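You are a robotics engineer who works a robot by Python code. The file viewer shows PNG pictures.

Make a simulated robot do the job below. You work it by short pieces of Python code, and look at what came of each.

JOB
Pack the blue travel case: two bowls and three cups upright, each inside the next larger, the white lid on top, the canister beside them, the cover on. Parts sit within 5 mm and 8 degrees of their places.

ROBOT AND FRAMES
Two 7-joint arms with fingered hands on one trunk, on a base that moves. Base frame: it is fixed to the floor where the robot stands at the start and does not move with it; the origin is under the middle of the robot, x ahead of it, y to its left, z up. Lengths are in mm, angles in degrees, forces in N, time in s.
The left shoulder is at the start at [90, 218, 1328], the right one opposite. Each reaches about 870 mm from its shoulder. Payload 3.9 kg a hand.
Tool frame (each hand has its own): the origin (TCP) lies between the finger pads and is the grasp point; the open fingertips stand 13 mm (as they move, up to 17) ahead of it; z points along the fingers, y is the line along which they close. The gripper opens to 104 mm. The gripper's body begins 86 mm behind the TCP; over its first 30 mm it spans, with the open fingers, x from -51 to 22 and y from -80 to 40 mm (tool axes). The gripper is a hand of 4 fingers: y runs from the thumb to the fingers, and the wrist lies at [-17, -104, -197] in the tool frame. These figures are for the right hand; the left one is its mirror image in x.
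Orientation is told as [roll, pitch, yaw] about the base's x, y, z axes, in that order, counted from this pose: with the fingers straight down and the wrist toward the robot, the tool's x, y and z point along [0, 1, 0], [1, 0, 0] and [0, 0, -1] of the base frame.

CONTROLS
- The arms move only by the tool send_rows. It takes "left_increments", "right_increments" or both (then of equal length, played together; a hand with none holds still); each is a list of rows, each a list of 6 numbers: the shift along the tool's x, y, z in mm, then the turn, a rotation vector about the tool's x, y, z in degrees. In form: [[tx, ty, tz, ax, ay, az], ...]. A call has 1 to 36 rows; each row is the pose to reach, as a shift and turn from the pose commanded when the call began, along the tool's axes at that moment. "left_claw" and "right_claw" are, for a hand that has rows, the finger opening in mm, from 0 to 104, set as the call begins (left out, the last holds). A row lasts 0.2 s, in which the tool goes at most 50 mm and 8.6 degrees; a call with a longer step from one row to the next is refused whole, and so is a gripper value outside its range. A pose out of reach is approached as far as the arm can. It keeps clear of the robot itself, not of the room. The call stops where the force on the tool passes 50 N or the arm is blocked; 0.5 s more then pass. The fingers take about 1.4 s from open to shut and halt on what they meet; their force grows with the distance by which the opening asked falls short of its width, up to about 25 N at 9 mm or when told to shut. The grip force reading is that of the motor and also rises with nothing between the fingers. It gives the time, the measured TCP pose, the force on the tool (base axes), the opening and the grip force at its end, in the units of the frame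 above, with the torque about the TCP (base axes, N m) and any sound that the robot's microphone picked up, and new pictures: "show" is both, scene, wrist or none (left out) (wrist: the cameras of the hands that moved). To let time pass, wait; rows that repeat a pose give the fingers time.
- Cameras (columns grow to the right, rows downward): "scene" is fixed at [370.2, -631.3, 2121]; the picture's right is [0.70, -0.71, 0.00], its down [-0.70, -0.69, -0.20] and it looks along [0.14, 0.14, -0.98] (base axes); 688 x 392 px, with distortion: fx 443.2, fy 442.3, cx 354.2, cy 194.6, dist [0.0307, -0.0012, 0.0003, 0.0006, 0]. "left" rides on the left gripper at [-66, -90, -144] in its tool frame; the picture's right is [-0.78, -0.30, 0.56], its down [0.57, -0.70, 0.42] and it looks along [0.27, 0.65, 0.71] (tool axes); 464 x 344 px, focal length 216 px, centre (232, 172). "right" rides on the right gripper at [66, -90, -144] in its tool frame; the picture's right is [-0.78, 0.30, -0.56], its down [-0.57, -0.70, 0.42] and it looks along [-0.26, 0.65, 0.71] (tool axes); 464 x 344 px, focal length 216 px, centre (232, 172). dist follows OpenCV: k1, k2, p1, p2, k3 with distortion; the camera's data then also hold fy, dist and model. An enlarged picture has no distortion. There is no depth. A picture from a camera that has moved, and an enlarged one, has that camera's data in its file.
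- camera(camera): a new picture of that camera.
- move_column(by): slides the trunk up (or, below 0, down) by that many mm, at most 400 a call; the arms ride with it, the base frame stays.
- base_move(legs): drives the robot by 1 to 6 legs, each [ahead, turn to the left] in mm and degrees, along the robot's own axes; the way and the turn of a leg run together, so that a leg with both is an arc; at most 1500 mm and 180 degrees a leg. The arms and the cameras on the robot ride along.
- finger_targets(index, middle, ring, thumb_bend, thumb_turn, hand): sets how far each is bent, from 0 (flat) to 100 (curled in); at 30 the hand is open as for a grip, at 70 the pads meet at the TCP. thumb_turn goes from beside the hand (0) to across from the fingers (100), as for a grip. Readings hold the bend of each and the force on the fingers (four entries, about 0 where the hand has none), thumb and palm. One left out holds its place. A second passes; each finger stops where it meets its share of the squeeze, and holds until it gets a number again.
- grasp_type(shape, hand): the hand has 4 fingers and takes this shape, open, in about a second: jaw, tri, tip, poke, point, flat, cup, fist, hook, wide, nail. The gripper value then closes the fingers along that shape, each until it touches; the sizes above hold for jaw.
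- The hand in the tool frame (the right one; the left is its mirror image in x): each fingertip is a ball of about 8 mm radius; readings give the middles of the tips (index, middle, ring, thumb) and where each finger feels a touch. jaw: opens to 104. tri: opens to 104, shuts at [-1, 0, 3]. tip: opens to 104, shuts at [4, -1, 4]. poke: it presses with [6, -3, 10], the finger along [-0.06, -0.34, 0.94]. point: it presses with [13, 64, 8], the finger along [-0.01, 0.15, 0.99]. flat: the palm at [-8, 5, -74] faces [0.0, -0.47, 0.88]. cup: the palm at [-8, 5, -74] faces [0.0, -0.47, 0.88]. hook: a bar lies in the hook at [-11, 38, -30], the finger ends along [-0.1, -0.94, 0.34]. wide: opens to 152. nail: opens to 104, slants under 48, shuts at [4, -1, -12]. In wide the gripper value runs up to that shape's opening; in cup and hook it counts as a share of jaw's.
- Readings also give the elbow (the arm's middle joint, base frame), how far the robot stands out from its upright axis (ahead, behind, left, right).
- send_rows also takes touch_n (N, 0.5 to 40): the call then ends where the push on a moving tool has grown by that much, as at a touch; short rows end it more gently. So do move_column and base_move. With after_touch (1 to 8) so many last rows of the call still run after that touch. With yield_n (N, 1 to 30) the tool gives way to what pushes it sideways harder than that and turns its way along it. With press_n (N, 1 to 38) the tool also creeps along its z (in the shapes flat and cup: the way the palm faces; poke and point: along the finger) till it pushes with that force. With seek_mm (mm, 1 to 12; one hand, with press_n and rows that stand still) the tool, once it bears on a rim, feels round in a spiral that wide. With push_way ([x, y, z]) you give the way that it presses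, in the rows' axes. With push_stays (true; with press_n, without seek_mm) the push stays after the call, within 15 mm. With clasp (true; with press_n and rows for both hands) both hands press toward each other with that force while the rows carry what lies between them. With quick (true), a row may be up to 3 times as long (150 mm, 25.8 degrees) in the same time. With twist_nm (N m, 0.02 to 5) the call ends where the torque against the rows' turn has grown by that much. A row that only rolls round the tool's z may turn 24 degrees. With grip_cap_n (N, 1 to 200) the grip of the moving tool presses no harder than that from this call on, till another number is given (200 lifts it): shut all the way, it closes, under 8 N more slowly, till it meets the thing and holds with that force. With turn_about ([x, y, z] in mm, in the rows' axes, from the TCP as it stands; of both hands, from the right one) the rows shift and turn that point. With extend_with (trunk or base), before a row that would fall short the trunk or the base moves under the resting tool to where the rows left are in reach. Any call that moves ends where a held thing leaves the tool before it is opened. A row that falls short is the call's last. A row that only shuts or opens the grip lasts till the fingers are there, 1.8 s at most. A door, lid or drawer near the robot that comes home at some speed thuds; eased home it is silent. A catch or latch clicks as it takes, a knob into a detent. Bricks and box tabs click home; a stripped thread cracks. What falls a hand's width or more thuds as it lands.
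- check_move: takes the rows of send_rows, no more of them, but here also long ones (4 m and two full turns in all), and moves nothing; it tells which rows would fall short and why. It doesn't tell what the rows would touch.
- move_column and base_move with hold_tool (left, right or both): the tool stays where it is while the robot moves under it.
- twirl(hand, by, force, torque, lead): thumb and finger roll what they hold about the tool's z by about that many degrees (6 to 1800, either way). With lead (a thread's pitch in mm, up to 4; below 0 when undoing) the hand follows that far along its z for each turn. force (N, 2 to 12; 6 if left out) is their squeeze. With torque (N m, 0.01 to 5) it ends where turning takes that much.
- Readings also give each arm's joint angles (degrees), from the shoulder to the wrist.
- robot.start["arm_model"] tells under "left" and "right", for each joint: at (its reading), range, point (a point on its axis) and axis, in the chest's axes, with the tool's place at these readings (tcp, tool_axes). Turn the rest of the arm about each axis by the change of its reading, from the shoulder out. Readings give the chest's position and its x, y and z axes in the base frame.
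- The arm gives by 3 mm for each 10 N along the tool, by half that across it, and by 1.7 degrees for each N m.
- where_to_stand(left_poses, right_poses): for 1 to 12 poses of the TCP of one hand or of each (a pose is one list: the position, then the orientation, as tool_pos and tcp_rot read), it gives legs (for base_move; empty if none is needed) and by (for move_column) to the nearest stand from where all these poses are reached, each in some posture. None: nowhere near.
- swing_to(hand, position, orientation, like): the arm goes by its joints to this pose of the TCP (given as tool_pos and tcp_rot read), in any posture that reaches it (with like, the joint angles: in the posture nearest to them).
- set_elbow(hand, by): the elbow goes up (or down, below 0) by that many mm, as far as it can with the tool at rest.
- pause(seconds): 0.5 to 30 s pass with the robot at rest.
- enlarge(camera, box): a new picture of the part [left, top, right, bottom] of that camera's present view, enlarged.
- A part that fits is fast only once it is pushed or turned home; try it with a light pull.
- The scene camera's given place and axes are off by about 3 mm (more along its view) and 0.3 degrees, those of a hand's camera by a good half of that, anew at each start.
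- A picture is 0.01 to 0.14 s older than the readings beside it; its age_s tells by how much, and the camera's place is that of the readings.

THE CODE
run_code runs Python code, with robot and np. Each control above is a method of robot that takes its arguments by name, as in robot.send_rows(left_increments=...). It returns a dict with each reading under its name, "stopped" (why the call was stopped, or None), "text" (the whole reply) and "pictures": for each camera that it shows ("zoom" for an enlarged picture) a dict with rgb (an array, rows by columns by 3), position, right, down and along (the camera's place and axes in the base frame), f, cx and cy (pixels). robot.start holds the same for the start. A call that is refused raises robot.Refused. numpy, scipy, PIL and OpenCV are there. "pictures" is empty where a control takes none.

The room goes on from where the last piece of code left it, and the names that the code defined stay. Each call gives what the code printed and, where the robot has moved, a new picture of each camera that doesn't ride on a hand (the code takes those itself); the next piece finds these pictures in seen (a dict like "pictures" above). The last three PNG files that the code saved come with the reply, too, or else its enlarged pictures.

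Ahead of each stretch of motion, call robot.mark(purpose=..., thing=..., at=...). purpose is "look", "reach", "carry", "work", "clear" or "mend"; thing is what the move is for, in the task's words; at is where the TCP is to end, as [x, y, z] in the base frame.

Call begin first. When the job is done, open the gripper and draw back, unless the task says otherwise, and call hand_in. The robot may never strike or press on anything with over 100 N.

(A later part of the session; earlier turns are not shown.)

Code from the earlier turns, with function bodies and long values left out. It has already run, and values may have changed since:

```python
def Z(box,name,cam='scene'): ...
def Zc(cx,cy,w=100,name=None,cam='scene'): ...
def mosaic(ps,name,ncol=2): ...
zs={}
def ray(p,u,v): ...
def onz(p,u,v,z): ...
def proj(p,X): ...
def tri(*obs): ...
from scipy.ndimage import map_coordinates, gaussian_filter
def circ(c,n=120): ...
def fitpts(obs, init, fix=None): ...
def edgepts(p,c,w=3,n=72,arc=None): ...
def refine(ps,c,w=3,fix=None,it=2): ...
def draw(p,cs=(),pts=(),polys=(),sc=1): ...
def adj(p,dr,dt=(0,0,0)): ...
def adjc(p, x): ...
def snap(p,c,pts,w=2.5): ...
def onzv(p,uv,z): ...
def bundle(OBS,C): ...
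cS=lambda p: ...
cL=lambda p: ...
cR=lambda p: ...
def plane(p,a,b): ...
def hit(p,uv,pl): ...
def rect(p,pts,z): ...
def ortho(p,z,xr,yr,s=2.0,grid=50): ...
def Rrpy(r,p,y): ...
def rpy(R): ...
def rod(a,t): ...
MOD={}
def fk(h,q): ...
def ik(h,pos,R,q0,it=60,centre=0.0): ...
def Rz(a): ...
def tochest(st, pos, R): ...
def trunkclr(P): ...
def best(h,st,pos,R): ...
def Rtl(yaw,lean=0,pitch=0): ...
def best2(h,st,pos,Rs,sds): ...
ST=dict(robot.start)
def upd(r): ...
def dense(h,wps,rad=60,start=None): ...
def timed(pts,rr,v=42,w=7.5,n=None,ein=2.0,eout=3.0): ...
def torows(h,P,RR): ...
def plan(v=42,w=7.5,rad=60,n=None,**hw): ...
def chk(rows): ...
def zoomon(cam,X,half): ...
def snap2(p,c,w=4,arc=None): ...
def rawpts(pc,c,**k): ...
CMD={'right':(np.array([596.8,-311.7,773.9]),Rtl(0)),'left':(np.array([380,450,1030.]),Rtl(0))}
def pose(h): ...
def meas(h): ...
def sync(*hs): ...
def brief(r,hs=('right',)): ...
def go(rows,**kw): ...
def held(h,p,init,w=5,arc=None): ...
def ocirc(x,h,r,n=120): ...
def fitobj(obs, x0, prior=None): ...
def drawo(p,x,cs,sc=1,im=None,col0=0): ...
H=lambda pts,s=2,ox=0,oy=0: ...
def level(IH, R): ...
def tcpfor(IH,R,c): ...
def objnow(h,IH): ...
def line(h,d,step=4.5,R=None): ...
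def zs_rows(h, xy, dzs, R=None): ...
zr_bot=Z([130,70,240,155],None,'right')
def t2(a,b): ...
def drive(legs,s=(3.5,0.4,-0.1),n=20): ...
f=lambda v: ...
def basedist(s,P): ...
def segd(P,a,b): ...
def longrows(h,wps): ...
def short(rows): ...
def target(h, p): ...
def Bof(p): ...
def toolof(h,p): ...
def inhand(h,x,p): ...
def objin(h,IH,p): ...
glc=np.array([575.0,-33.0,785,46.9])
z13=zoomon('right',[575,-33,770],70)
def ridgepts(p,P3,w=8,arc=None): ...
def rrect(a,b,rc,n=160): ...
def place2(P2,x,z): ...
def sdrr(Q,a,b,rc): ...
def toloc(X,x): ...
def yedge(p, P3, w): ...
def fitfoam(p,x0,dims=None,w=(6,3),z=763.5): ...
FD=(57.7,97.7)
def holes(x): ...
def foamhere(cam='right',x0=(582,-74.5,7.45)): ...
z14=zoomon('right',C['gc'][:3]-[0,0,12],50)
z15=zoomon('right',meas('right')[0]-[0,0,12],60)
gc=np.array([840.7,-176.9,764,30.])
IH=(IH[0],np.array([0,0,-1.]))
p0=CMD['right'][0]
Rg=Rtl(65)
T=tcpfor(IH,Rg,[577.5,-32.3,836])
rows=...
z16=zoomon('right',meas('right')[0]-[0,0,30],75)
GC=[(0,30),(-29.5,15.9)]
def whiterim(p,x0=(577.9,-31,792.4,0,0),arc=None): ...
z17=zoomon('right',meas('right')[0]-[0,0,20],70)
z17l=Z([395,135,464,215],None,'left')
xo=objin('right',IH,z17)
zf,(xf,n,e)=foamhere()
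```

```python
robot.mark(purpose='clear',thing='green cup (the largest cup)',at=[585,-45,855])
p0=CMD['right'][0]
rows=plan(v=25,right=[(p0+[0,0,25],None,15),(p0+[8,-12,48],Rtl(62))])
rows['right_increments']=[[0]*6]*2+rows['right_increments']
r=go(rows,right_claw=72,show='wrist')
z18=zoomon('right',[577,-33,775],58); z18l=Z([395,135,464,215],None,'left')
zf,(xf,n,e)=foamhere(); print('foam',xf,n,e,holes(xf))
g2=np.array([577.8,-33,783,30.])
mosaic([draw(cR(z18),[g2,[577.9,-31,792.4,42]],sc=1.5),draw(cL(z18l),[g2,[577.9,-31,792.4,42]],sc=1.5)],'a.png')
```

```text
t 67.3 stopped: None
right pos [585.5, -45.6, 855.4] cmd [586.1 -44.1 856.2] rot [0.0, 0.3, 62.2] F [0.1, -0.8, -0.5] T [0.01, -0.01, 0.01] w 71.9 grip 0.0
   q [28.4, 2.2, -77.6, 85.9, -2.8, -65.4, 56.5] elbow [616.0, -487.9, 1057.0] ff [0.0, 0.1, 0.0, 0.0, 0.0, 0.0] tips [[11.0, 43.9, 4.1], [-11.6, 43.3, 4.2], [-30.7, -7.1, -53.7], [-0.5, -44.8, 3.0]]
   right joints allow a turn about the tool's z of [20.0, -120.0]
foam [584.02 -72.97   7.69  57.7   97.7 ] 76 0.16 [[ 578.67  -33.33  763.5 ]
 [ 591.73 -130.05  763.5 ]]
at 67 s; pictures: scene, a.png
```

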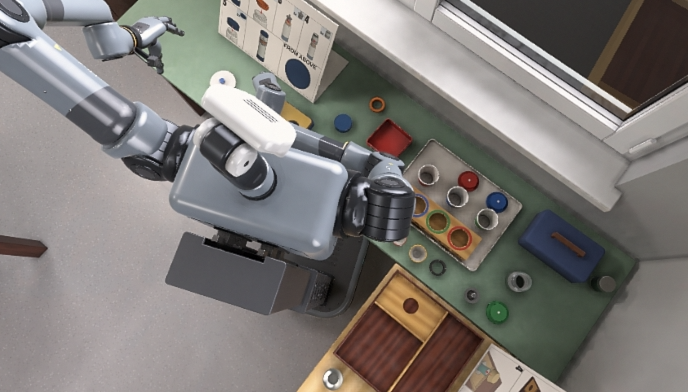

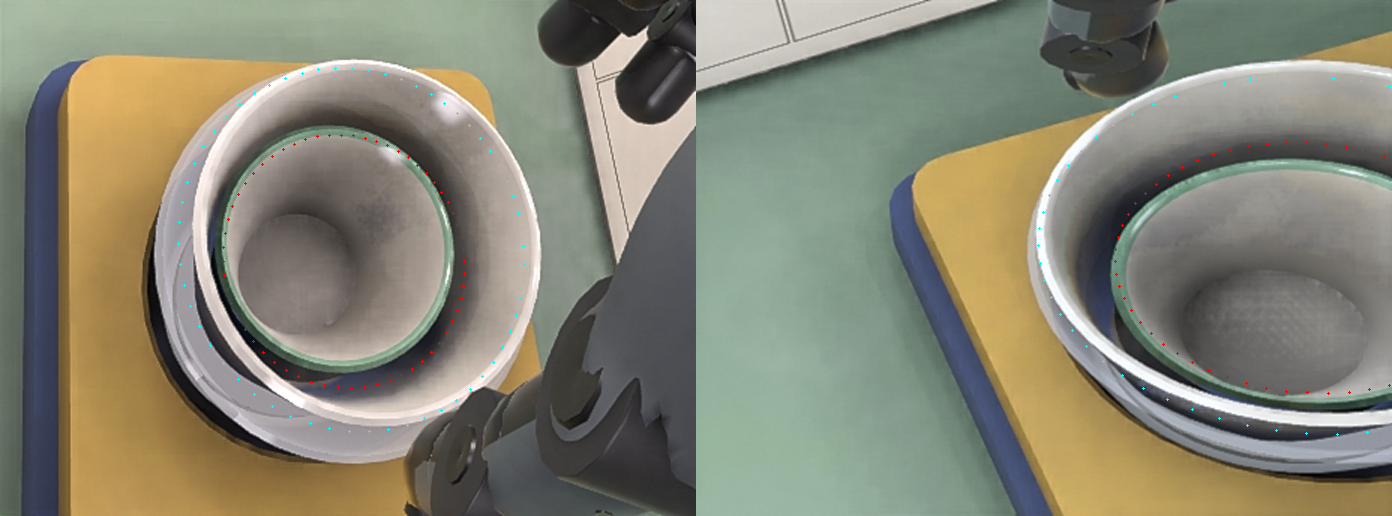

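```python
pR=cR(z18); pL=cL(z18l)
x=np.array([580,-29,792.4,0,0.])
for w in (12,7,5):
    pr=ridgepts(pR,ocirc(x,0,42,72),w); x,e=fitobj([(pR,0,42,pr)],x)
print('white R',len(pr),x,e); xw=x
gR=H([(215,240),(228,180),(262,142),(325,125),(385,140),(432,183),(454,250),(438,320),(395,362),(335,373),(270,346),(230,298)],1.5)
gL=H([(1111,275),(1130,218),(1190,177),(1290,158),(1380,169),(1128,328),(1190,378),(1290,408)],1.5,696)
print('green R r=30.2',fitpts([(pR,gR)],g2,{3:30.2}))
print('green L z',[fitpts([(pL,gL)],g2,{2:z}) for z in (772,776)])
print('green both',fitpts([(pR,gR),(pL,gL)],g2), fitobj([(pR,0,30.2,gR)],[578,-33,775,0,0]))
glR=H([(154,235),(166,168),(195,125),(166,320),(205,392),(265,443),(345,463),(405,453)],1.5)
print('glass',fitpts([(pR,glR)],glc,{2:786}),fitpts([(pR,glR)],glc,{3:46.9}))
gR13=H([(188,250),(196,190),(220,150),(197,315),(230,372),(285,414),(345,431),(405,425)],1.5)
print('glass before',fitpts([(cR(z13),gR13)],glc,{2:786}),fitpts([(cR(z13),gR13)],glc,{3:46.9}))
print(fitfoam(pR,[583,-73.5,7.45],FD,w=(9,3)),fitfoam(pL,[583,-73.5,7.45],FD,w=(12,4)))
zs19=Zc(272,108,100)
zb2=Z([125,160,250,285],None,'right')
mosaic([draw(zb2,sc=2),zs19],'a.png')
```

```text
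white R 72 [582.2 -28.5 791.7   0.8  -0.6] 0.23
green R r=30.2 (array([577.1, -28.9, 778.8,  30.2]), 0.49)
green L z [(array([578.8, -34.1, 772. ,  30.9]), 0.23), (array([577.2, -33.1, 776. ,  30.6]), 0.23)]
green both (array([574.4, -30.6, 784.6,  29.5]), 0.52) (array([575.5, -29.9, 783.2,  -3.6,   2.5]), 0.18)
glass (array([579.8, -30.8, 786. ,  47.6]), 0.35) (array([578.4, -31.7, 789.2,  46.9]), 0.35)
glass before (array([577.2, -32.4, 786. ,  48.4]), 0.21) (array([574.3, -34.2, 792.4,  46.9]), 0.21)
(array([583.84, -72.88,   7.46,  57.7 ,  97.7 ]), 51, 0.07) (array([582.92, -74.63,   7.43,  57.7 ,  97.7 ]), 38, 0.06)
at 67 s; pictures: a.png
```

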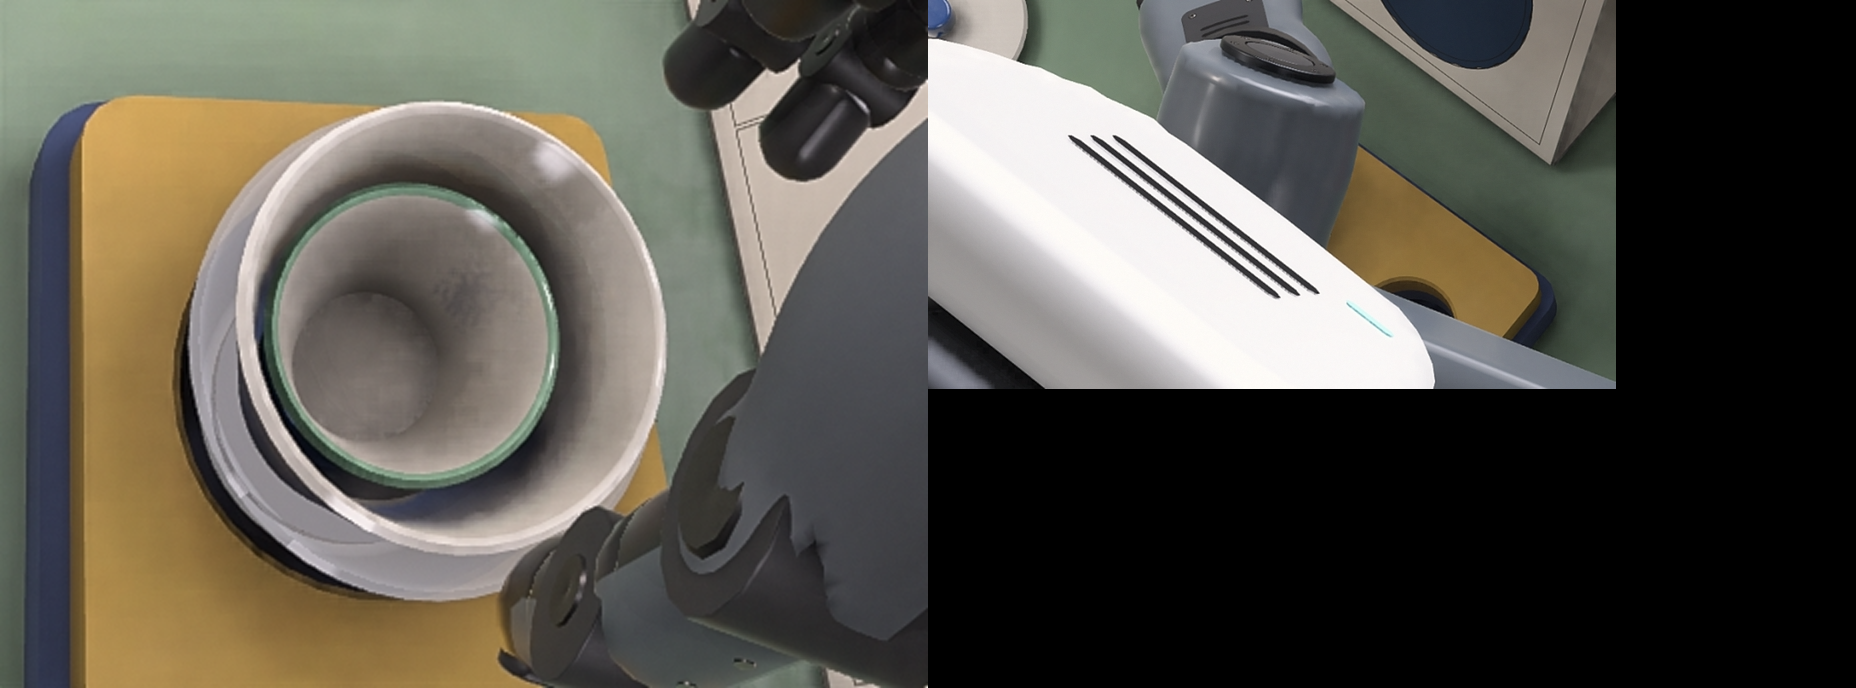

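```python
def bandpts(p,P3,fn,w=10,minc=4):
    P=proj(p,P3); n=len(P); T=np.roll(P,-1,0)-np.roll(P,1,0); N=np.c_[T[:,1],-T[:,0]]; N/=np.linalg.norm(N,axis=1)[:,None]
    cen=proj(p,P3.mean(0))[0]; N*=np.sign(((P-cen)*N).sum(1))[:,None]
    im=gaussian_filter(fn(p['rgb'].astype(float)),0.7); s=np.arange(-w,w+.01,.25); pts=[]; Hh,W=im.shape
    for k in range(n):
        q=P[k]+s[:,None]*N[k]
        if q.min()<2 or q[:,0].max()>W-3 or q[:,1].max()>Hh-3: continue
        v=map_coordinates(im,[q[:,1]-.5,q[:,0]-.5],order=1)
        if v.max()-v[:4].mean()<minc: continue
        j=np.argmax(v>(v.max()+v[:4].mean())/2)   # inner edge of the coloured band
        if j>2: pts.append(tuple(q[j]))
    return pts
fg=lambda a:a[...,1]-a[...,0]
def fitband(p,x,r,fn,ws=(12,6),prior=None):
    x=np.array(x,float)
    for w in ws:
        pts=bandpts(p,ocirc(x,0,r,72),fn,w); x,e=fitobj([(p,0,r,pts)],x,prior)
    return x,e,pts
for rr in (27.6,28):
    print(rr,'table',fitband(cR(z14),[840.7,-176.9,764,0,0],rr,fg)[:2],'case',fitband(cR(zb2),[577,-29,778,0,0],rr,fg)[:2])
xg,e,ptsR=fitband(cR(zb2),[577,-29,778,0,0],28,fg)
pL2=adj(pL,[0,0,0],[0.9,1.75,0])
xl,e,ptsL=fitband(pL2,xg,28,fg,prior=[9,9,.01,.01,.01]); print('L at same z',xl,e)
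print('both',fitpts([(cR(zb2),ptsR),(pL2,ptsL)],np.r_[xg[:3],28]))
wl=ridgepts(pL2,ocirc(xw,0,42,72),6); print('white L',fitpts([(pL2,wl)],np.r_[xw[:3],42],{2:792,3:42}))
mosaic([drawo(cR(zb2),xg,[(0,28),(-29.5,15.9)],1.5),drawo(pL2,xg,[(0,28),(-29.5,15.9)],1.5)],'a.png')
```

```text
27.6 table (array([ 842.6, -177.1,  761.8,   -0.6,   -1.1]), 0.22) case (array([577.5, -28.6, 777.4,   0.2,  -0.3]), 0.08)
28 table (array([ 844.2, -177.5,  759.1,   -0.6,   -1.1]), 0.22) case (array([578.8, -27.7, 774.3,   0.1,  -0.2]), 0.08)
L at same z [578.5 -31.5 774.3   0.1  -0.2] 0.16
both (array([576. , -29.6, 781. ,  27.2]), 0.13)
white L (array([582.1, -29.9, 792. ,  42. ]), 0.22)
at 67 s; pictures: a.png
```

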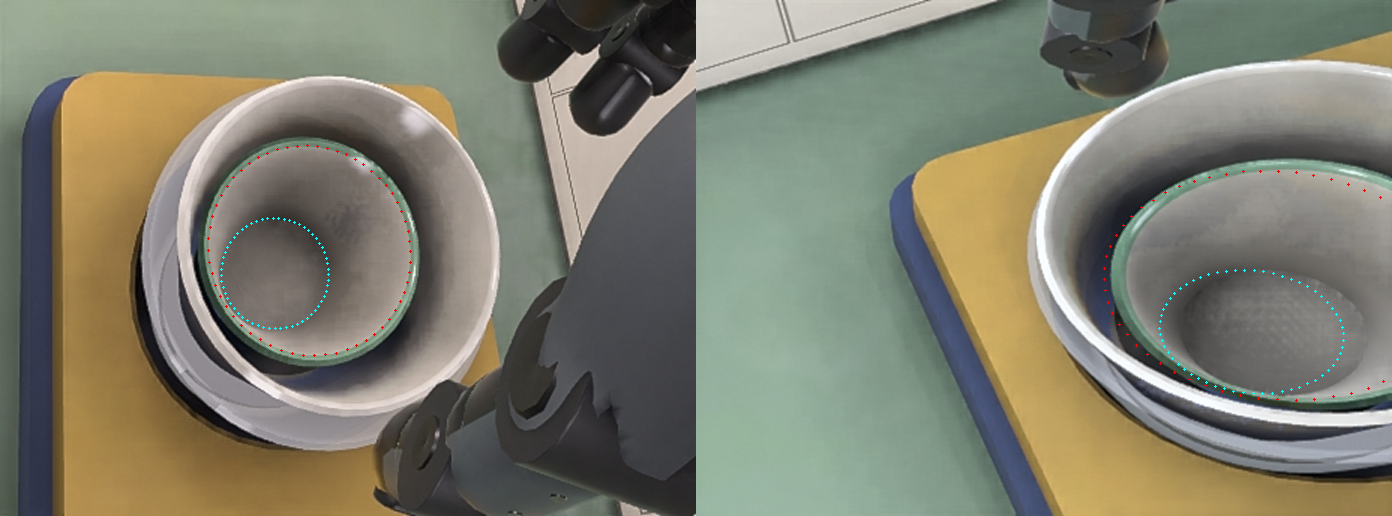

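```python
Rm=Rrpy(0,-12,60); th=np.array([-0.2,-52.5,2.3])
tp=lambda w: np.array(w,float)-Rm@th
robot.mark(purpose='mend',thing='green cup (centre it in the white bowl)',at=tp([595.5,-28.5,768]).round().tolist())
rows=plan(v=25,rad=20,right=[(tp([578,-31,815]),Rm),(tp([581,-29.5,768]),Rm)]); chk(rows)
r=go(rows,right_claw=88,show='wrist')
def tipw(h,i):
    p,R=meas(h); return p+R@np.array(ST[h+'_fingertips'][i])
print('thumb',tipw('right',3))
z19=zoomon('right',[578,-30,775],62); z19l=Z([395,135,464,215],None,'left')
mosaic([draw(cR(z19),[[575.7,-29.7,780,27.3],[581.3,-29.3,792,42]],sc=1.5),draw(cL(z19l),sc=1.5)],'a.png')
```

```text
7 rows: every row is in reach
right fingertips at the last pose, as now bent (base frame): [[619.0, 57.0, 786.0], [638.0, 46.0, 786.0], [623.0, -17.0, 832.0], [585.0, -24.0, 768.0]]
t 69.0 stopped: None
right pos [606.4, 14.8, 780.5] cmd [606.3  14.7 781.2] rot [0.0, -12.0, 59.9] F [-0.5, -0.3, -0.1] T [-0.01, -0.01, 0.01] w 87.7 grip 0.0
   q [38.5, -6.5, -93.0, 54.3, -16.3, -43.3, 89.3] elbow [612.6, -429.9, 1083.8] ff [0.0, 0.1, 0.0, 0.0, 0.1, 0.0] tips [[11.8, 50.7, 4.0], [-11.4, 52.1, 5.2], [-30.7, -7.1, -53.7], [0.0, -53.4, 3.7]]
   right joints allow a turn about the tool's z of [0.0, -80.0]
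thumb [580.59 -29.72 765.78]
at 69 s; pictures: scene, a.png
```

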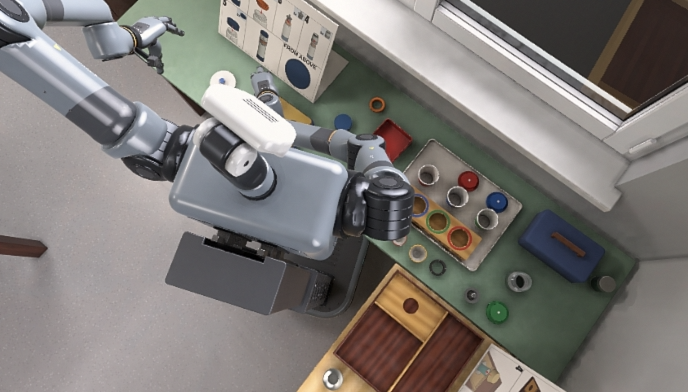

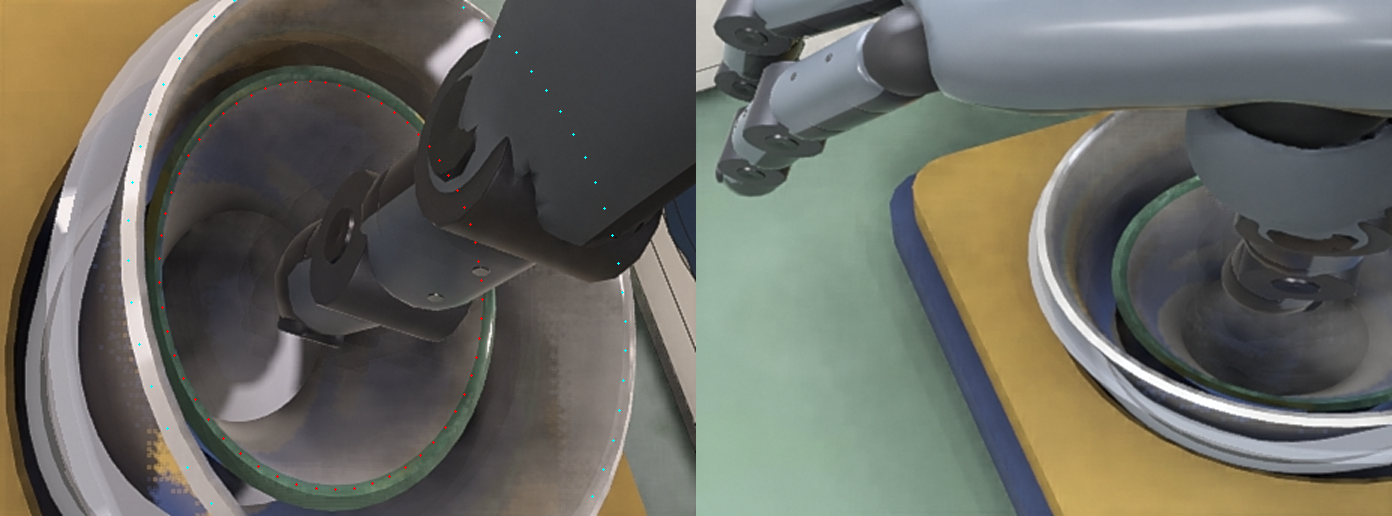

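```python
r=go({'right_increments':[[round(float(v),2) for v in np.r_[CMD['right'][1].T@(np.array([1,0.05,0])*s),0,0,0]] for s in (3,6.5,9,11,12.7,13.8)]},show='wrist')
print('thumb',tipw('right',3))
z20=zoomon('right',[578,-30,775],70); z20l=Z([395,135,464,215],None,'left')
def gw(p,g0,w0):
    xg,e,pts=fitband(p,np.r_[g0,780,0,0],27.3,fg,prior=[9,9,.3,2,2]); 
    x=np.r_[w0,792,0,0]
    for w in (9,6):
        pr=ridgepts(p,ocirc(x,0,42,72),w); x,e2=fitobj([(p,0,42,pr)],x,[9,9,.3,2,2])
    return xg,e,x,e2
print(gw(cR(z20),[580,-29.5],[581.3,-29.3])); print('before',gw(cR(z19),[575.7,-29.7],[581.3,-29.3]))
mosaic([draw(cR(z20),[[581,-29.4,780,27.3],[581.3,-29.3,792,42]],sc=1.5),draw(cL(z20l),sc=1.5)],'a.png')
```

```text
t 70.4 stopped: None
right pos [620.7, 15.8, 780.2] cmd [620.1  15.3 781.2] rot [0.1, -11.9, 59.9] F [-0.6, -0.5, -0.1] T [0.01, -0.01, -0.01] w 87.7 grip 0.1
   q [44.6, -5.0, -98.9, 55.0, -11.1, -42.8, 94.8] elbow [634.1, -423.6, 1099.7] ff [0.1, 0.0, 0.0, 0.1, 0.2, 0.1] tips [[11.8, 50.7, 4.0], [-11.4, 52.1, 5.2], [-30.7, -7.1, -53.7], [0.0, -53.4, 3.7]]
   right joints allow a turn about the tool's z of [10.0, -80.0]
thumb [594.87 -28.74 765.57]
(array([584.7, -29.1, 780.2,  -0.5,  -0.6]), 0.11, array([581.9, -28.6, 793.7,  -0.9,  -1.4]), 0.16)
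before (array([576. , -29.4, 779.9,  -0.2,   0. ]), 0.11, array([581.2, -29.4, 792.2,  -3.8,   0.1]), 0.23)
at 70 s; pictures: scene, a.png
```

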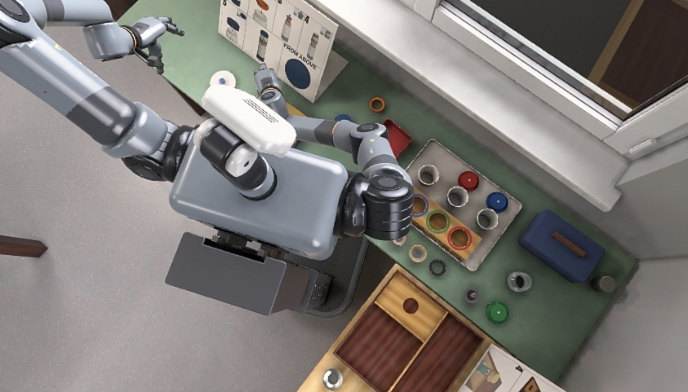

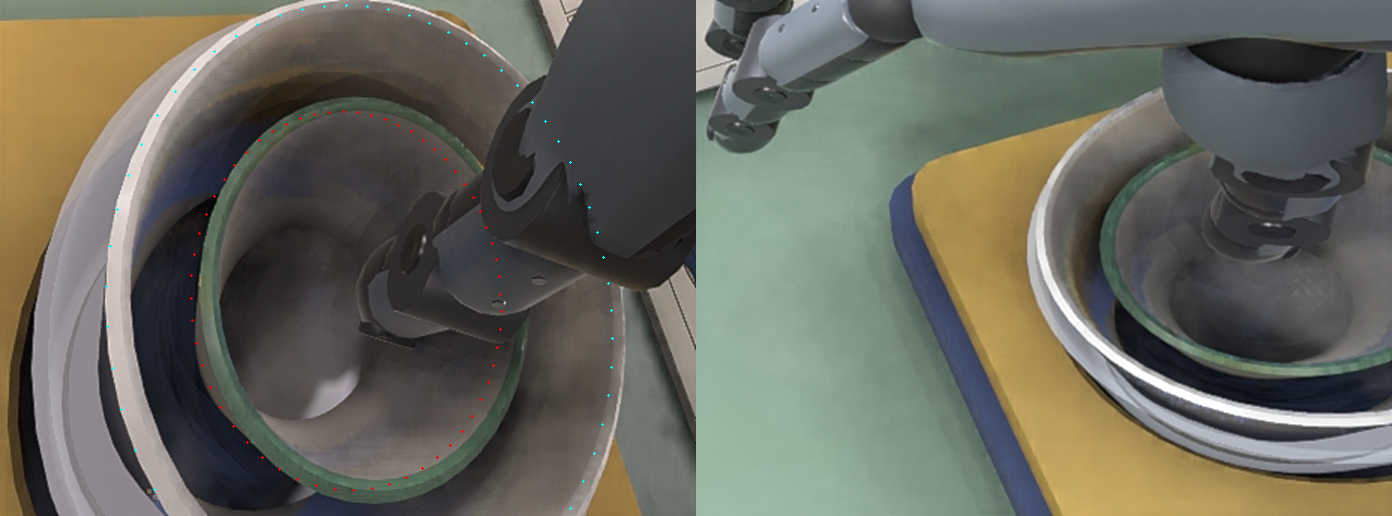

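```python
LL=lambda p: adj(cL(p),[0,0,0],[0.2,1.35,0])
def gwL(p,g0,w0):
    c=np.r_[g0,780,27.3]
    for w in (14,7):
        pts=bandpts(p,circ(c,72),fg,w); c,e=fitpts([(p,pts)],c,{2:780,3:27.3})
    d=np.r_[w0,792,42]
    for w in (9,6):
        pr=ridgepts(p,circ(d,72),w); d,e2=fitpts([(p,pr)],d,{2:792,3:42})
    return c,e,d,e2
print('before',gwL(LL(z18l),[575.7,-29.7],[581.3,-29.3])); print('after',gwL(LL(z20l),[584,-29.7],[581.3,-29.3]))
print('R before',gwL(cR(z19),[575.7,-29.7],[581.3,-29.3])); print('R after',gwL(cR(z20),[584,-29.7],[581.3,-29.3]))
print(holes(fitfoam(LL(z20l),[583,-73.5,7.45],FD,w=(12,4))[0]))
```

```text
before (array([575.6, -30.3, 780. ,  27.3]), 0.12, array([581.5, -30.7, 792. ,  42. ]), 0.23)
after (array([583.4, -30.3, 780. ,  27.3]), 0.21, array([581.2, -30.6, 792. ,  42. ]), 0.28)
R before (array([576. , -29.4, 780. ,  27.3]), 0.12, array([581.6, -31.5, 792. ,  42. ]), 0.37)
R after (array([584.8, -29.1, 780. ,  27.3]), 0.15, array([583.3, -27.5, 792. ,  42. ]), 0.6)
[[ 577.8   -33.47  763.5 ]
 [ 590.27 -130.27  763.5 ]]
at 70 s; pictures: none, as the robot has not moved
```

```python
stB=(336.4,-412.7,27.35,1311.4)
for nm,p in (('yel',[575.5,-697.5,760]),('red',[569.5,-624,758])):
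    for yaw in (-60,-30,0,30,60):
        o=best2('right',stB,p,[(yaw,Rtl(yaw))],[MOD['right']['at'],[-40,20,20,120,0,-60,50]]); print(nm,yaw,o[2].round(),'err',round(o[3],1),'mg',round(o[4]),'elbow',(Rz(stB[2])@o[5][3]+[stB[0],stB[1],stB[3]]).round())
p0=CMD['right'][0]
for yaw in (-40,-20,0,20):
    print(yaw); short(longrows('right',[(p0+[-6,0,70],Rm),([660,-130,880],Rtl(55)),([750,-300,880],Rtl(40)),([780,-480,870],Rtl(20)),([720,-640,860],Rtl(yaw/2)),([600,-697,840],Rtl(yaw)),([575.5,-697.5,800],Rtl(yaw)),([575.5,-697.5,758],Rtl(yaw))]))
```

```text
yel -60 [-61.  36. -29. 115. -37. -69. 137.] err 0.0 mg 5 elbow [ 335. -797. 1192.]
yel -30 [-54.  62. -45. 113. -47. -62. 147.] err 0.0 mg 12 elbow [ 442. -859. 1235.]
yel 0 [-66.   8.  -1. 107. -65.   1.  88.] err 124.0 mg 0 elbow [ 261. -698. 1173.]
yel 30 [-66.  26.  -3. 104. -46.  12.  60.] err 95.9 mg 0 elbow [ 298. -771. 1198.]
yel 60 [-66.  64. -22. 113.  28.  11.  -9.] err 10.6 mg 0 elbow [ 429. -866. 1279.]
red -60 [-54.  29. -37. 114. -42. -78. 136.] err 0.0 mg 12 elbow [ 335. -768. 1152.]
red -30 [-46.  54. -53. 114. -45. -72. 140.] err 0.0 mg 20 elbow [ 435. -838. 1186.]
red 0 [-39.  68. -62. 112. -58. -59. 138.] err 0.1 mg 27 elbow [ 501. -857. 1219.]
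red 30 [-66.  22. -10. 108. -58.   4.  68.] err 74.2 mg 0 elbow [ 287. -754. 1191.]
red 60 [-64.  52. -23. 115.   3.   1.   7.] err 0.0 mg 2 elbow [ 383. -846. 1244.]
-40
every row is in reach
-20
every row is in reach
0
every row is in reach
20
every row is in reach
at 70 s; pictures: scene
```

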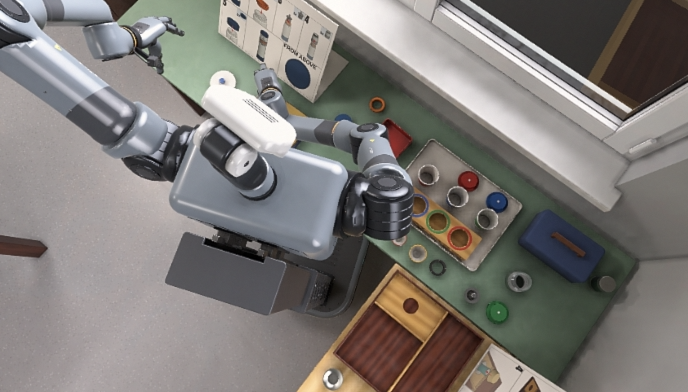

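```python
def simpath(h,wps,rad=90,centre=0.25,v=42,show=6,q0=None,start=None,st=None):
    st=st or (ST['chest position'][0],ST['chest position'][1],ST['robot x, y, heading'][2],ST['chest position'][2])
    P,RR=timed(*dense(h,wps,rad,start),v); q=np.array(ST[h+'_joint angles'] if q0 is None else q0,float); lo,hi=MOD[h]['rng'].T; mm=99; js=0; me=0
    for k,(p,r_) in enumerate(zip(P,RR)):
        pc,Rc=tochest(st,p,r_.as_matrix()); qn,e,PP=ik(h,pc,Rc,q,14,centre); js=max(js,np.abs(qn-q).max()); q=qn; mm=min(mm,(q-lo).min(),(hi-q).min()); me=max(me,e)
        if show and (k%show==0 or k==len(P)-1): print('   ',p.round(),q.round(),round(e,1),(Rz(st[2])@PP[3]+[st[0],st[1],st[3]]).round())
    print('rows',len(P),'min margin',round(mm),'max step',round(js),'max err',round(me,1)); return q
for yaw in (-40,-15,10):
    W=[(p0+[-7,0,70],Rm,35),([670,-140,875],Rtl(55)),([765,-330,875],Rtl(38)),([770,-560,860],Rtl(10)),([640,-690,845],Rtl(yaw),60),([577,-697.5,825],Rtl(yaw),20),([575.5,-697.5,800],Rtl(yaw))]
    print(yaw); simpath('right',W); short(plan(v=48,w=8,rad=90,right=W))
```

```text
-40
    [619.  15. 791.] [ 43.  -4. -95.  58. -12. -45.  91.] 0.1 [ 635. -429. 1095.]
    [ 679. -155.  873.] [ 34.  30. -80. 109.   3. -67.  69.] 0.0 [ 703. -588. 1098.]
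    [ 764. -380.  871.] [  7.  65. -64. 129.  -7. -59.  80.] 0.0 [ 651. -781. 1166.]
    [ 734. -591.  856.] [-31.  87. -46. 133. -24. -58. 123.] 0.0 [ 581. -857. 1282.]
    [ 615. -693.  837.] [-52.  81. -46. 132. -29. -74. 154.] 0.0 [ 517. -871. 1288.]
    [ 576. -698.  800.] [-50.  72. -52. 124. -36. -73. 156.] 0.0 [ 487. -868. 1258.]
rows 28 min margin 10 max step 12 max err 0.1
every row is in reach
-15
    [619.  15. 791.] [ 43.  -4. -95.  58. -12. -45.  91.] 0.1 [ 635. -429. 1095.]
    [ 681. -159.  873.] [ 33.  30. -80. 110.   3. -67.  69.] 0.0 [ 703. -592. 1098.]
    [ 765. -389.  871.] [  6.  66. -63. 129.  -8. -59.  82.] 0.0 [ 648. -786. 1171.]
    [ 710. -620.  853.] [-37.  92. -46. 131. -32. -55. 133.] 0.0 [ 586. -857. 1312.]
    [ 576. -698.  800.] [-39.  84. -67. 120. -51. -66. 157.] 0.0 [ 546. -866. 1280.]
rows 25 min margin 12 max step 12 max err 0.1
every row is in reach
10
    [619.  15. 791.] [ 43.  -4. -95.  58. -12. -45.  91.] 0.1 [ 635. -429. 1095.]
    [ 681. -158.  873.] [ 33.  30. -80. 110.   3. -67.  69.] 0.0 [ 703. -592. 1098.]
    [ 765. -388.  871.] [  6.  66. -63. 129.  -7. -59.  81.] 0.0 [ 649. -785. 1171.]
    [ 711. -619.  853.] [-37.  97. -46. 129. -40. -46. 135.] 0.0 [ 598. -852. 1331.]
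    [ 576. -698.  800.] [-32.  90. -75. 115. -68. -57. 156.] 0.0 [ 576. -860. 1298.]
rows 25 min margin 13 max step 12 max err 0.1
every row is in reach
at 70 s; pictures: scene
```

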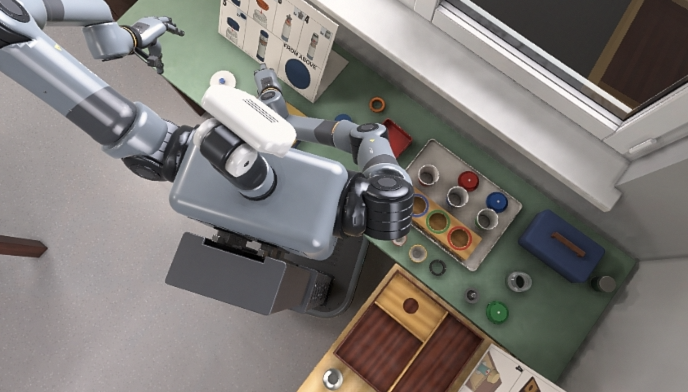

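```python
robot.mark(purpose='reach',thing='yellow cup (the middle cup)',at=[575,-697,760])
yaw=-15
W=[(p0+[-10,0,70],Rm,35),([670,-140,875],Rtl(55)),([765,-330,875],Rtl(38)),([770,-560,860],Rtl(10)),([640,-690,845],Rtl(yaw),60),([577,-697.5,825],Rtl(yaw),20),([575.5,-697.5,805],Rtl(yaw))]
rows=plan(v=48,w=8,rad=90,right=W); short(rows)
r=go(rows,show='wrist'); R6=r['pictures']['right']
yl=np.array([575.5,-697.6,762,27.]); rd=np.array([569.5,-624.2,760,23.2])
z21=zoomon('right',yl[:3]-[0,0,12],45); z21r=zoomon('right',rd[:3]-[0,0,12],45); z21l=Z([395,135,464,215],None,'left')
print('case',gwL(LL(z21l),[583.4,-30.3],[581.3,-30.6]))
mosaic([draw(cR(R6),[yl,rd],sc=1.5),draw(cR(z21),[yl,np.r_[yl[:2],734.5,12.5]],sc=1.5),draw(cR(z21r),[rd,np.r_[rd[:2],734.5,9]],sc=1.5),draw(z21l,sc=1.5)],'a.png')
```

```text
every row is in reach
t 75.2 stopped: None
right pos [577.4, -698.6, 803.9] cmd [ 575.5 -697.5  805. ] rot [0.0, -0.2, -14.7] F [0.1, -0.4, -0.3] T [-0.04, -0.01, 0.02] w 87.7 grip 0.1
   q [-13.0, 87.8, -97.1, 121.5, -48.1, -73.3, 164.6] elbow [601.4, -849.9, 1274.4] ff [0.0, 0.1, 0.1, 0.0, 0.0, 0.0] tips [[11.8, 50.7, 4.0], [-11.4, 52.1, 5.2], [-30.7, -7.1, -53.7], [0.0, -53.4, 3.7]]
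   right joints allow a turn about the tool's z of [140.0, -100.0]
case (array([583.5, -30.3, 780. ,  27.3]), 0.12, array([581.4, -30.8, 792. ,  42. ]), 0.25)
at 75 s; pictures: scene, a.png
```

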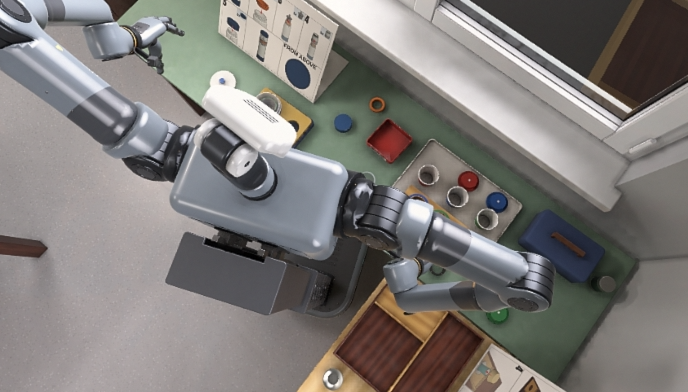

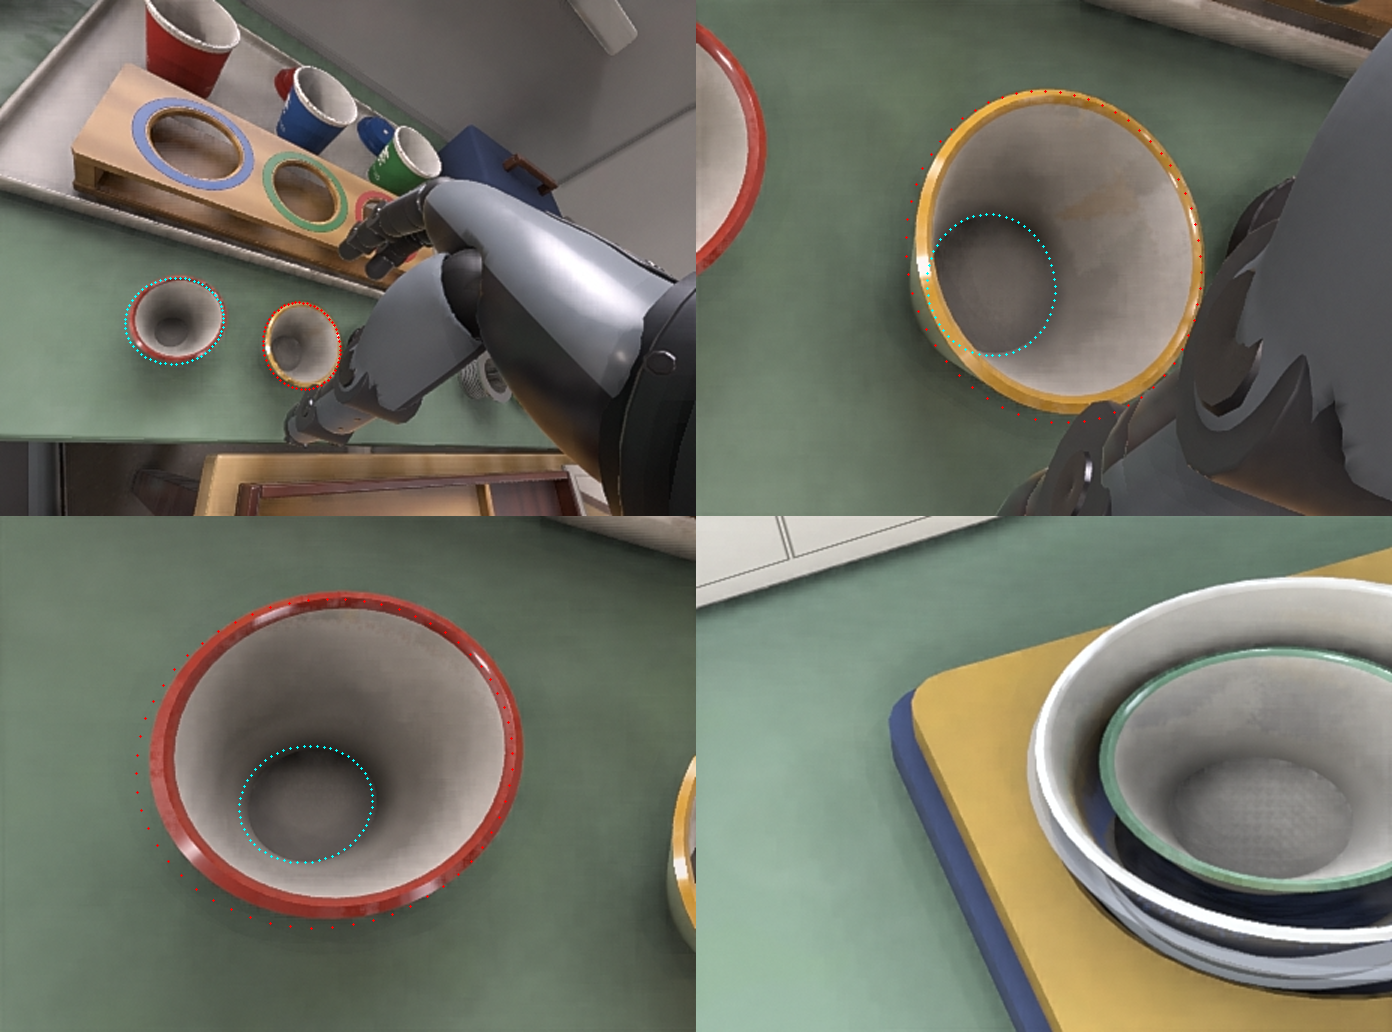

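```python
yp=H([(915,235),(925,175),(953,125),(995,97),(1045,89),(1100,100),(1150,135),(1188,192),(1205,262),(1190,340),(1150,390),(1065,414),(1000,396),(955,358),(925,300)],1.5,696)
rp=H([(150,760),(170,690),(230,622),(340,592),(440,614),(502,675),(523,745),(505,820),(440,888),(335,919),(240,900),(175,848)],1.5,0,516)
pS=cS(zs['small'])
ys=edgepts(pS,refine([pS],yl,3,{2:762})[0],2)[::5]; rs=edgepts(pS,refine([pS],rd,3,{2:760})[0],2)[::5]
print('yel',fitpts([(cR(z21),yp),(pS,ys)],yl),fitpts([(cR(z21),yp)],yl,{3:26.7}),fitpts([(cR(z21),yp)],yl,{2:762}),fitpts([(pS,ys)],yl,{2:762}))
print('red',fitpts([(cR(z21r),rp),(pS,rs)],rd),fitpts([(cR(z21r),rp)],rd,{3:23.1}),fitpts([(cR(z21r),rp)],rd,{2:760}),fitpts([(pS,rs)],rd,{2:760}))
print('yel floor',fitpts([(cR(z21),H([(940,240),(990,215),(1035,235),(1056,285),(1040,335),(1000,355)],1.5,696))],[576,-698,734,12.5],{2:734.5}))
print('red floor',fitpts([(cR(z21r),H([(248,805),(275,762),(320,750),(365,768),(378,800),(355,845),(305,861)],1.5,0,516))],[570,-624,734,9],{2:734.5}))
print('rack',tri((cR(R6),72/1.5,152/1.5),(cR(zr_bot),461/1.5,(878-516)/1.5)))
```

```text
yel (array([ 575.9, -698. ,  762.9,   26.6]), 0.27) (array([ 576.1, -697.8,  763. ,   26.7]), 0.26) (array([ 576.5, -698.3,  762. ,   26.8]), 0.26) (array([ 575.9, -698.2,  762. ,   26.6]), 0.07)
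red (array([ 569.9, -624.9,  763.3,   23. ]), 0.13) (array([ 570.3, -625. ,  762.1,   23.1]), 0.15) (array([ 571. , -625.2,  760. ,   23.4]), 0.15) (array([ 570.3, -624.9,  760. ,   23.1]), 0.09)
yel floor (array([ 575.5, -697.7,  734.5,   12.5]), 0.1)
red floor (array([ 569.6, -625.1,  734.5,    8.7]), 0.12)
rack (array([ 633.5, -546.4,  770.7]), [0.1, 0.1])
at 75 s; pictures: none, as the robot has not moved
```

```python
r=go(plan(v=22,right=[([575.2,-697.4,761.6],Rtl(-15))]),right_claw=72)
```

```text
t 76.7 stopped: None
right pos [578.0, -698.5, 761.3] cmd [ 575.2 -697.4  761.6] rot [0.0, -0.2, -14.7] F [0.0, 0.4, -0.4] T [0.03, 0.04, 0.03] w 73.2 grip 0.1
   q [-10.7, 80.2, -97.7, 112.3, -46.1, -71.7, 165.6] elbow [596.3, -842.4, 1238.3] ff [0.0, 0.0, 0.0, 0.1, 0.0, 0.0] tips [[10.9, 43.8, 4.0], [-10.9, 44.3, 4.1], [-30.7, -7.1, -53.7], [0.0, -44.6, 2.1]]
   right joints allow a turn about the tool's z of [150.0, -140.0]
at 77 s; pictures: scene
```

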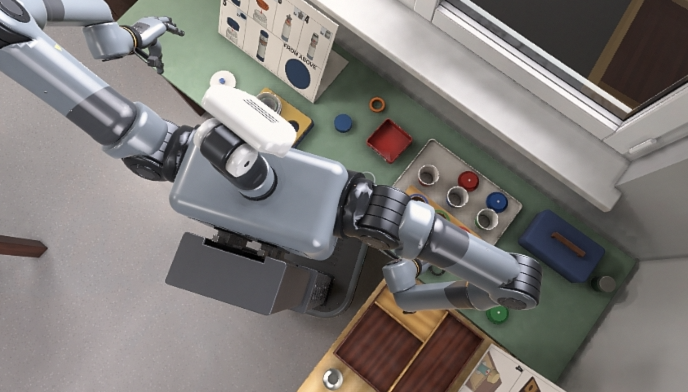

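```python
m=meas('right')[0]; print(m)
if abs(m[2]-760.7)<2 and np.linalg.norm(m[:2]-[576,-697.9])<3:
    r=go({'right_increments':[[0]*6]*4},right_claw=0,grip_cap_n=8,show='wrist')
z22=zoomon('right',meas('right')[0]-[0,0,12],60)
yl=np.array([576,-697.9,763,26.6])
mosaic([draw(cR(z22),[yl,np.r_[yl[:2],734.5,12.5]],sc=2)],'a.png',1)
```

```text
[ 578.  -698.5  761.3]
t 79.1 stopped: None
right pos [577.9, -698.5, 761.5] cmd [ 575.2 -697.4  761.6] rot [0.0, -0.2, -14.7] F [-0.2, 0.5, 0.0] T [-0.01, 0.01, 0.02] w 41.1 grip 7.4
   q [-10.7, 80.2, -97.7, 112.4, -46.1, -71.7, 165.5] elbow [596.3, -842.4, 1238.3] ff [3.6, 3.7, 0.0, 0.0, 7.1, 0.0] tips [[8.5, 26.8, 4.0], [-10.9, 26.6, 4.4], [-30.0, -7.0, -60.6], [0.2, -31.1, 1.7]]
   right_mean force [-0.18, 0.11, 0.09]
   right_touch [[6.3, 22.3, 1.4], [-9.6, 21.5, 2.2], None, [-1.4, -26.2, -1.6]]
   right joints allow a turn about the tool's z of [150.0, -140.0]
at 79 s; pictures: scene, a.png
```

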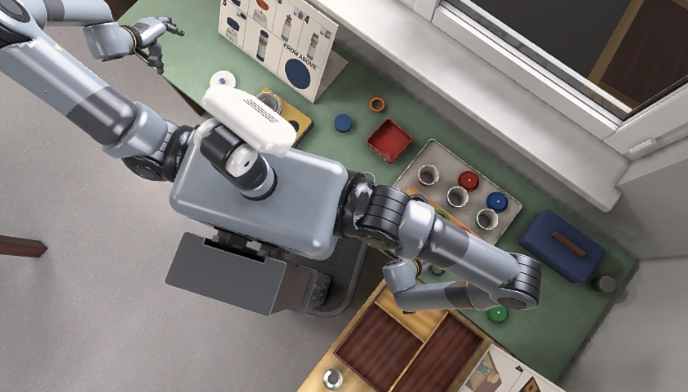

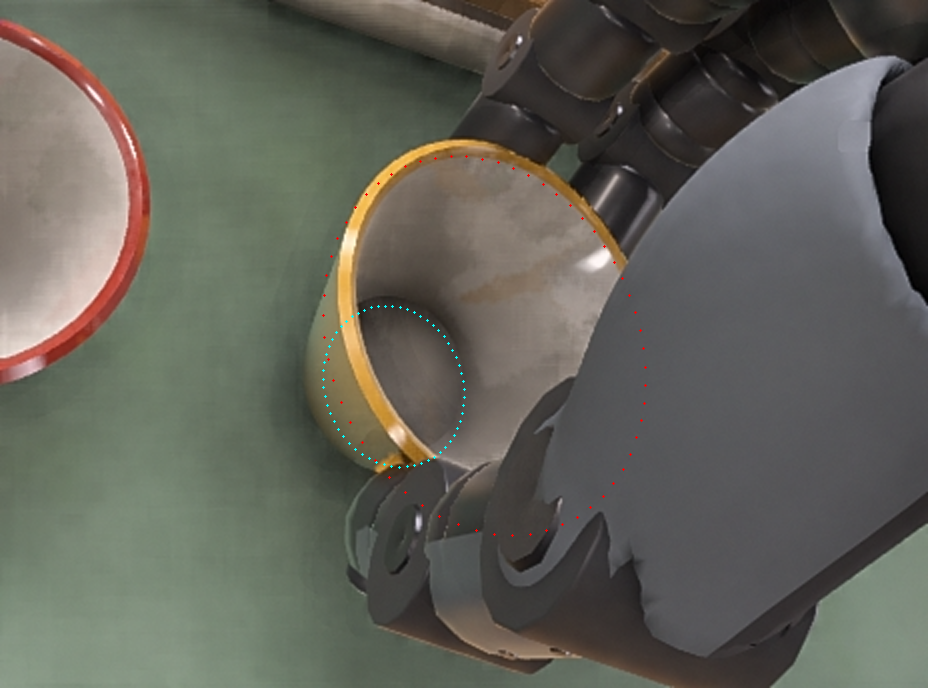

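```python
fy=lambda a:(a[...,0]-a[...,2])
xt,e,pt=fitband(cR(z21),[576,-697.9,763,0,0],24.0,fy,prior=[9,9,9,9,9]); print('table r24',xt,e)
c,e=fitpts([(cR(z21),pt)],[576,-697.9,763,24],{2:763}); print(c,e); RY=c[3]
inner=H([(357,270),(364,228),(388,186),(425,161),(470,154),(520,167),(565,197),(605,240),(360,320),(378,378),(408,425),(436,455)])
flo=H([(362,301),(395,297),(430,309),(455,337)])
x,e=fitobj([(cR(z22),0,RY,inner),(cR(z22),-28.5,12.5,flo)],[577,-698,763,0,0],[5,5,1.5,5,5]); print(x,e)
IH=inhand('right',x,z22); print(IH)
mosaic([drawo(cR(z22),x,[(0,RY),(-28.5,12.5),(-33,14.3)],2)],'a.png',1)
```

```text
table r24 [ 576.  -697.4  764.3    0.6    0.6] 0.15
[ 576.4 -698.   763.    24.1] 0.17
[ 578.6 -698.1  765.1    1.1    2.7] 0.2
(array([ 0.16,  0.46, -4.93]), array([-0.01,  0.05, -1.  ]))
at 79 s; pictures: a.png
```

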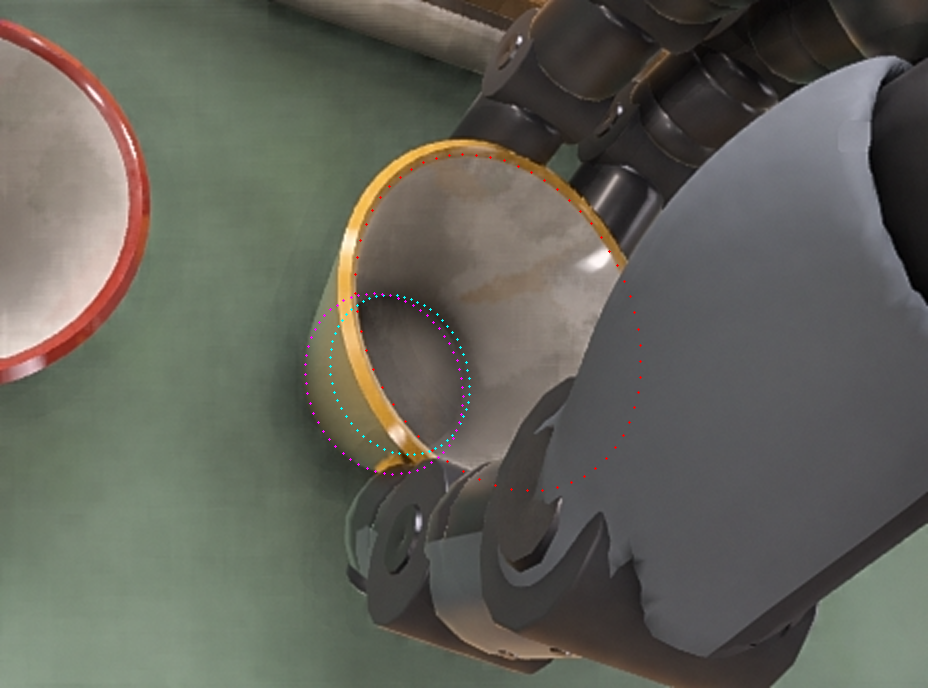

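```python
robot.mark(purpose='carry',thing='yellow cup (the middle cup) into the green cup',at=[583,-30,810])
p0=CMD['right'][0]; Rg=level(IH,Rtl(65)); T=tcpfor(IH,Rg,[583.5,-30,836]); print(T,rpy(Rg))
W=[(p0+[0,0,75],None,40),([670,-680,855],Rtl(-10),60),([770,-550,865],Rtl(10)),([765,-330,872],Rtl(38)),([665,-140,868],Rtl(55)),(T+[8,-12,22],Rg,25),(T,Rg)]
rows=plan(v=46,w=8,rad=90,right=W); c_=short(rows)
if c_['text'].startswith('every'):
    r=go(rows,show='wrist')
    z23=zoomon('right',meas('right')[0]-[0,0,30],75)
    xo=objin('right',IH,z23); print(xo)
    zf,(xf,n,e)=foamhere(); print('foam',xf,n,e,holes(xf))
    YC=[(0,RY),(-28.5,12.5),(-33,14.3)]
    mosaic([drawo(cR(z23),xo,YC,2,draw(cR(z23),[[0,0,0,1],[0,0,0,1],[0,0,0,1],[581.5,-30,792,42],[583.7,-30,780,27.3]],sc=2))],'a.png',1)
```

```text
[583.6  -30.26 831.06] [-0.41 -3.11 65.01]
every row is in reach
t 84.0 stopped: None
right pos [584.6, -31.2, 830.5] cmd [583.6 -30.3 831.1] rot [-0.8, -3.2, 65.2] F [-0.1, 0.3, 0.1] T [-0.01, 0.0, 0.0] w 41.1 grip 8.3
   q [47.2, 5.1, -95.7, 81.5, 4.0, -56.5, 78.2] elbow [678.6, -450.4, 1109.7] ff [3.2, 4.0, 0.0, 0.0, 6.8, 0.0] tips [[8.5, 26.8, 4.0], [-11.5, 25.0, 3.3], [-29.8, -4.6, -63.4], [-0.9, -30.7, 3.0]]
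   right_touch [[6.9, 22.1, 2.4], [-7.9, 21.2, 1.6], None, [0.3, -25.9, -1.0]]
   right joints allow a turn about the tool's z of [40.0, -70.0]
[584.63 -31.28 834.15  -0.12  -0.49]
foam [583.71 -73.26   7.6   57.7   97.7 ] 64 0.02 [[ 578.42  -33.61  763.5 ]
 [ 591.33 -130.35  763.5 ]]
at 84 s; pictures: scene, a.png
```

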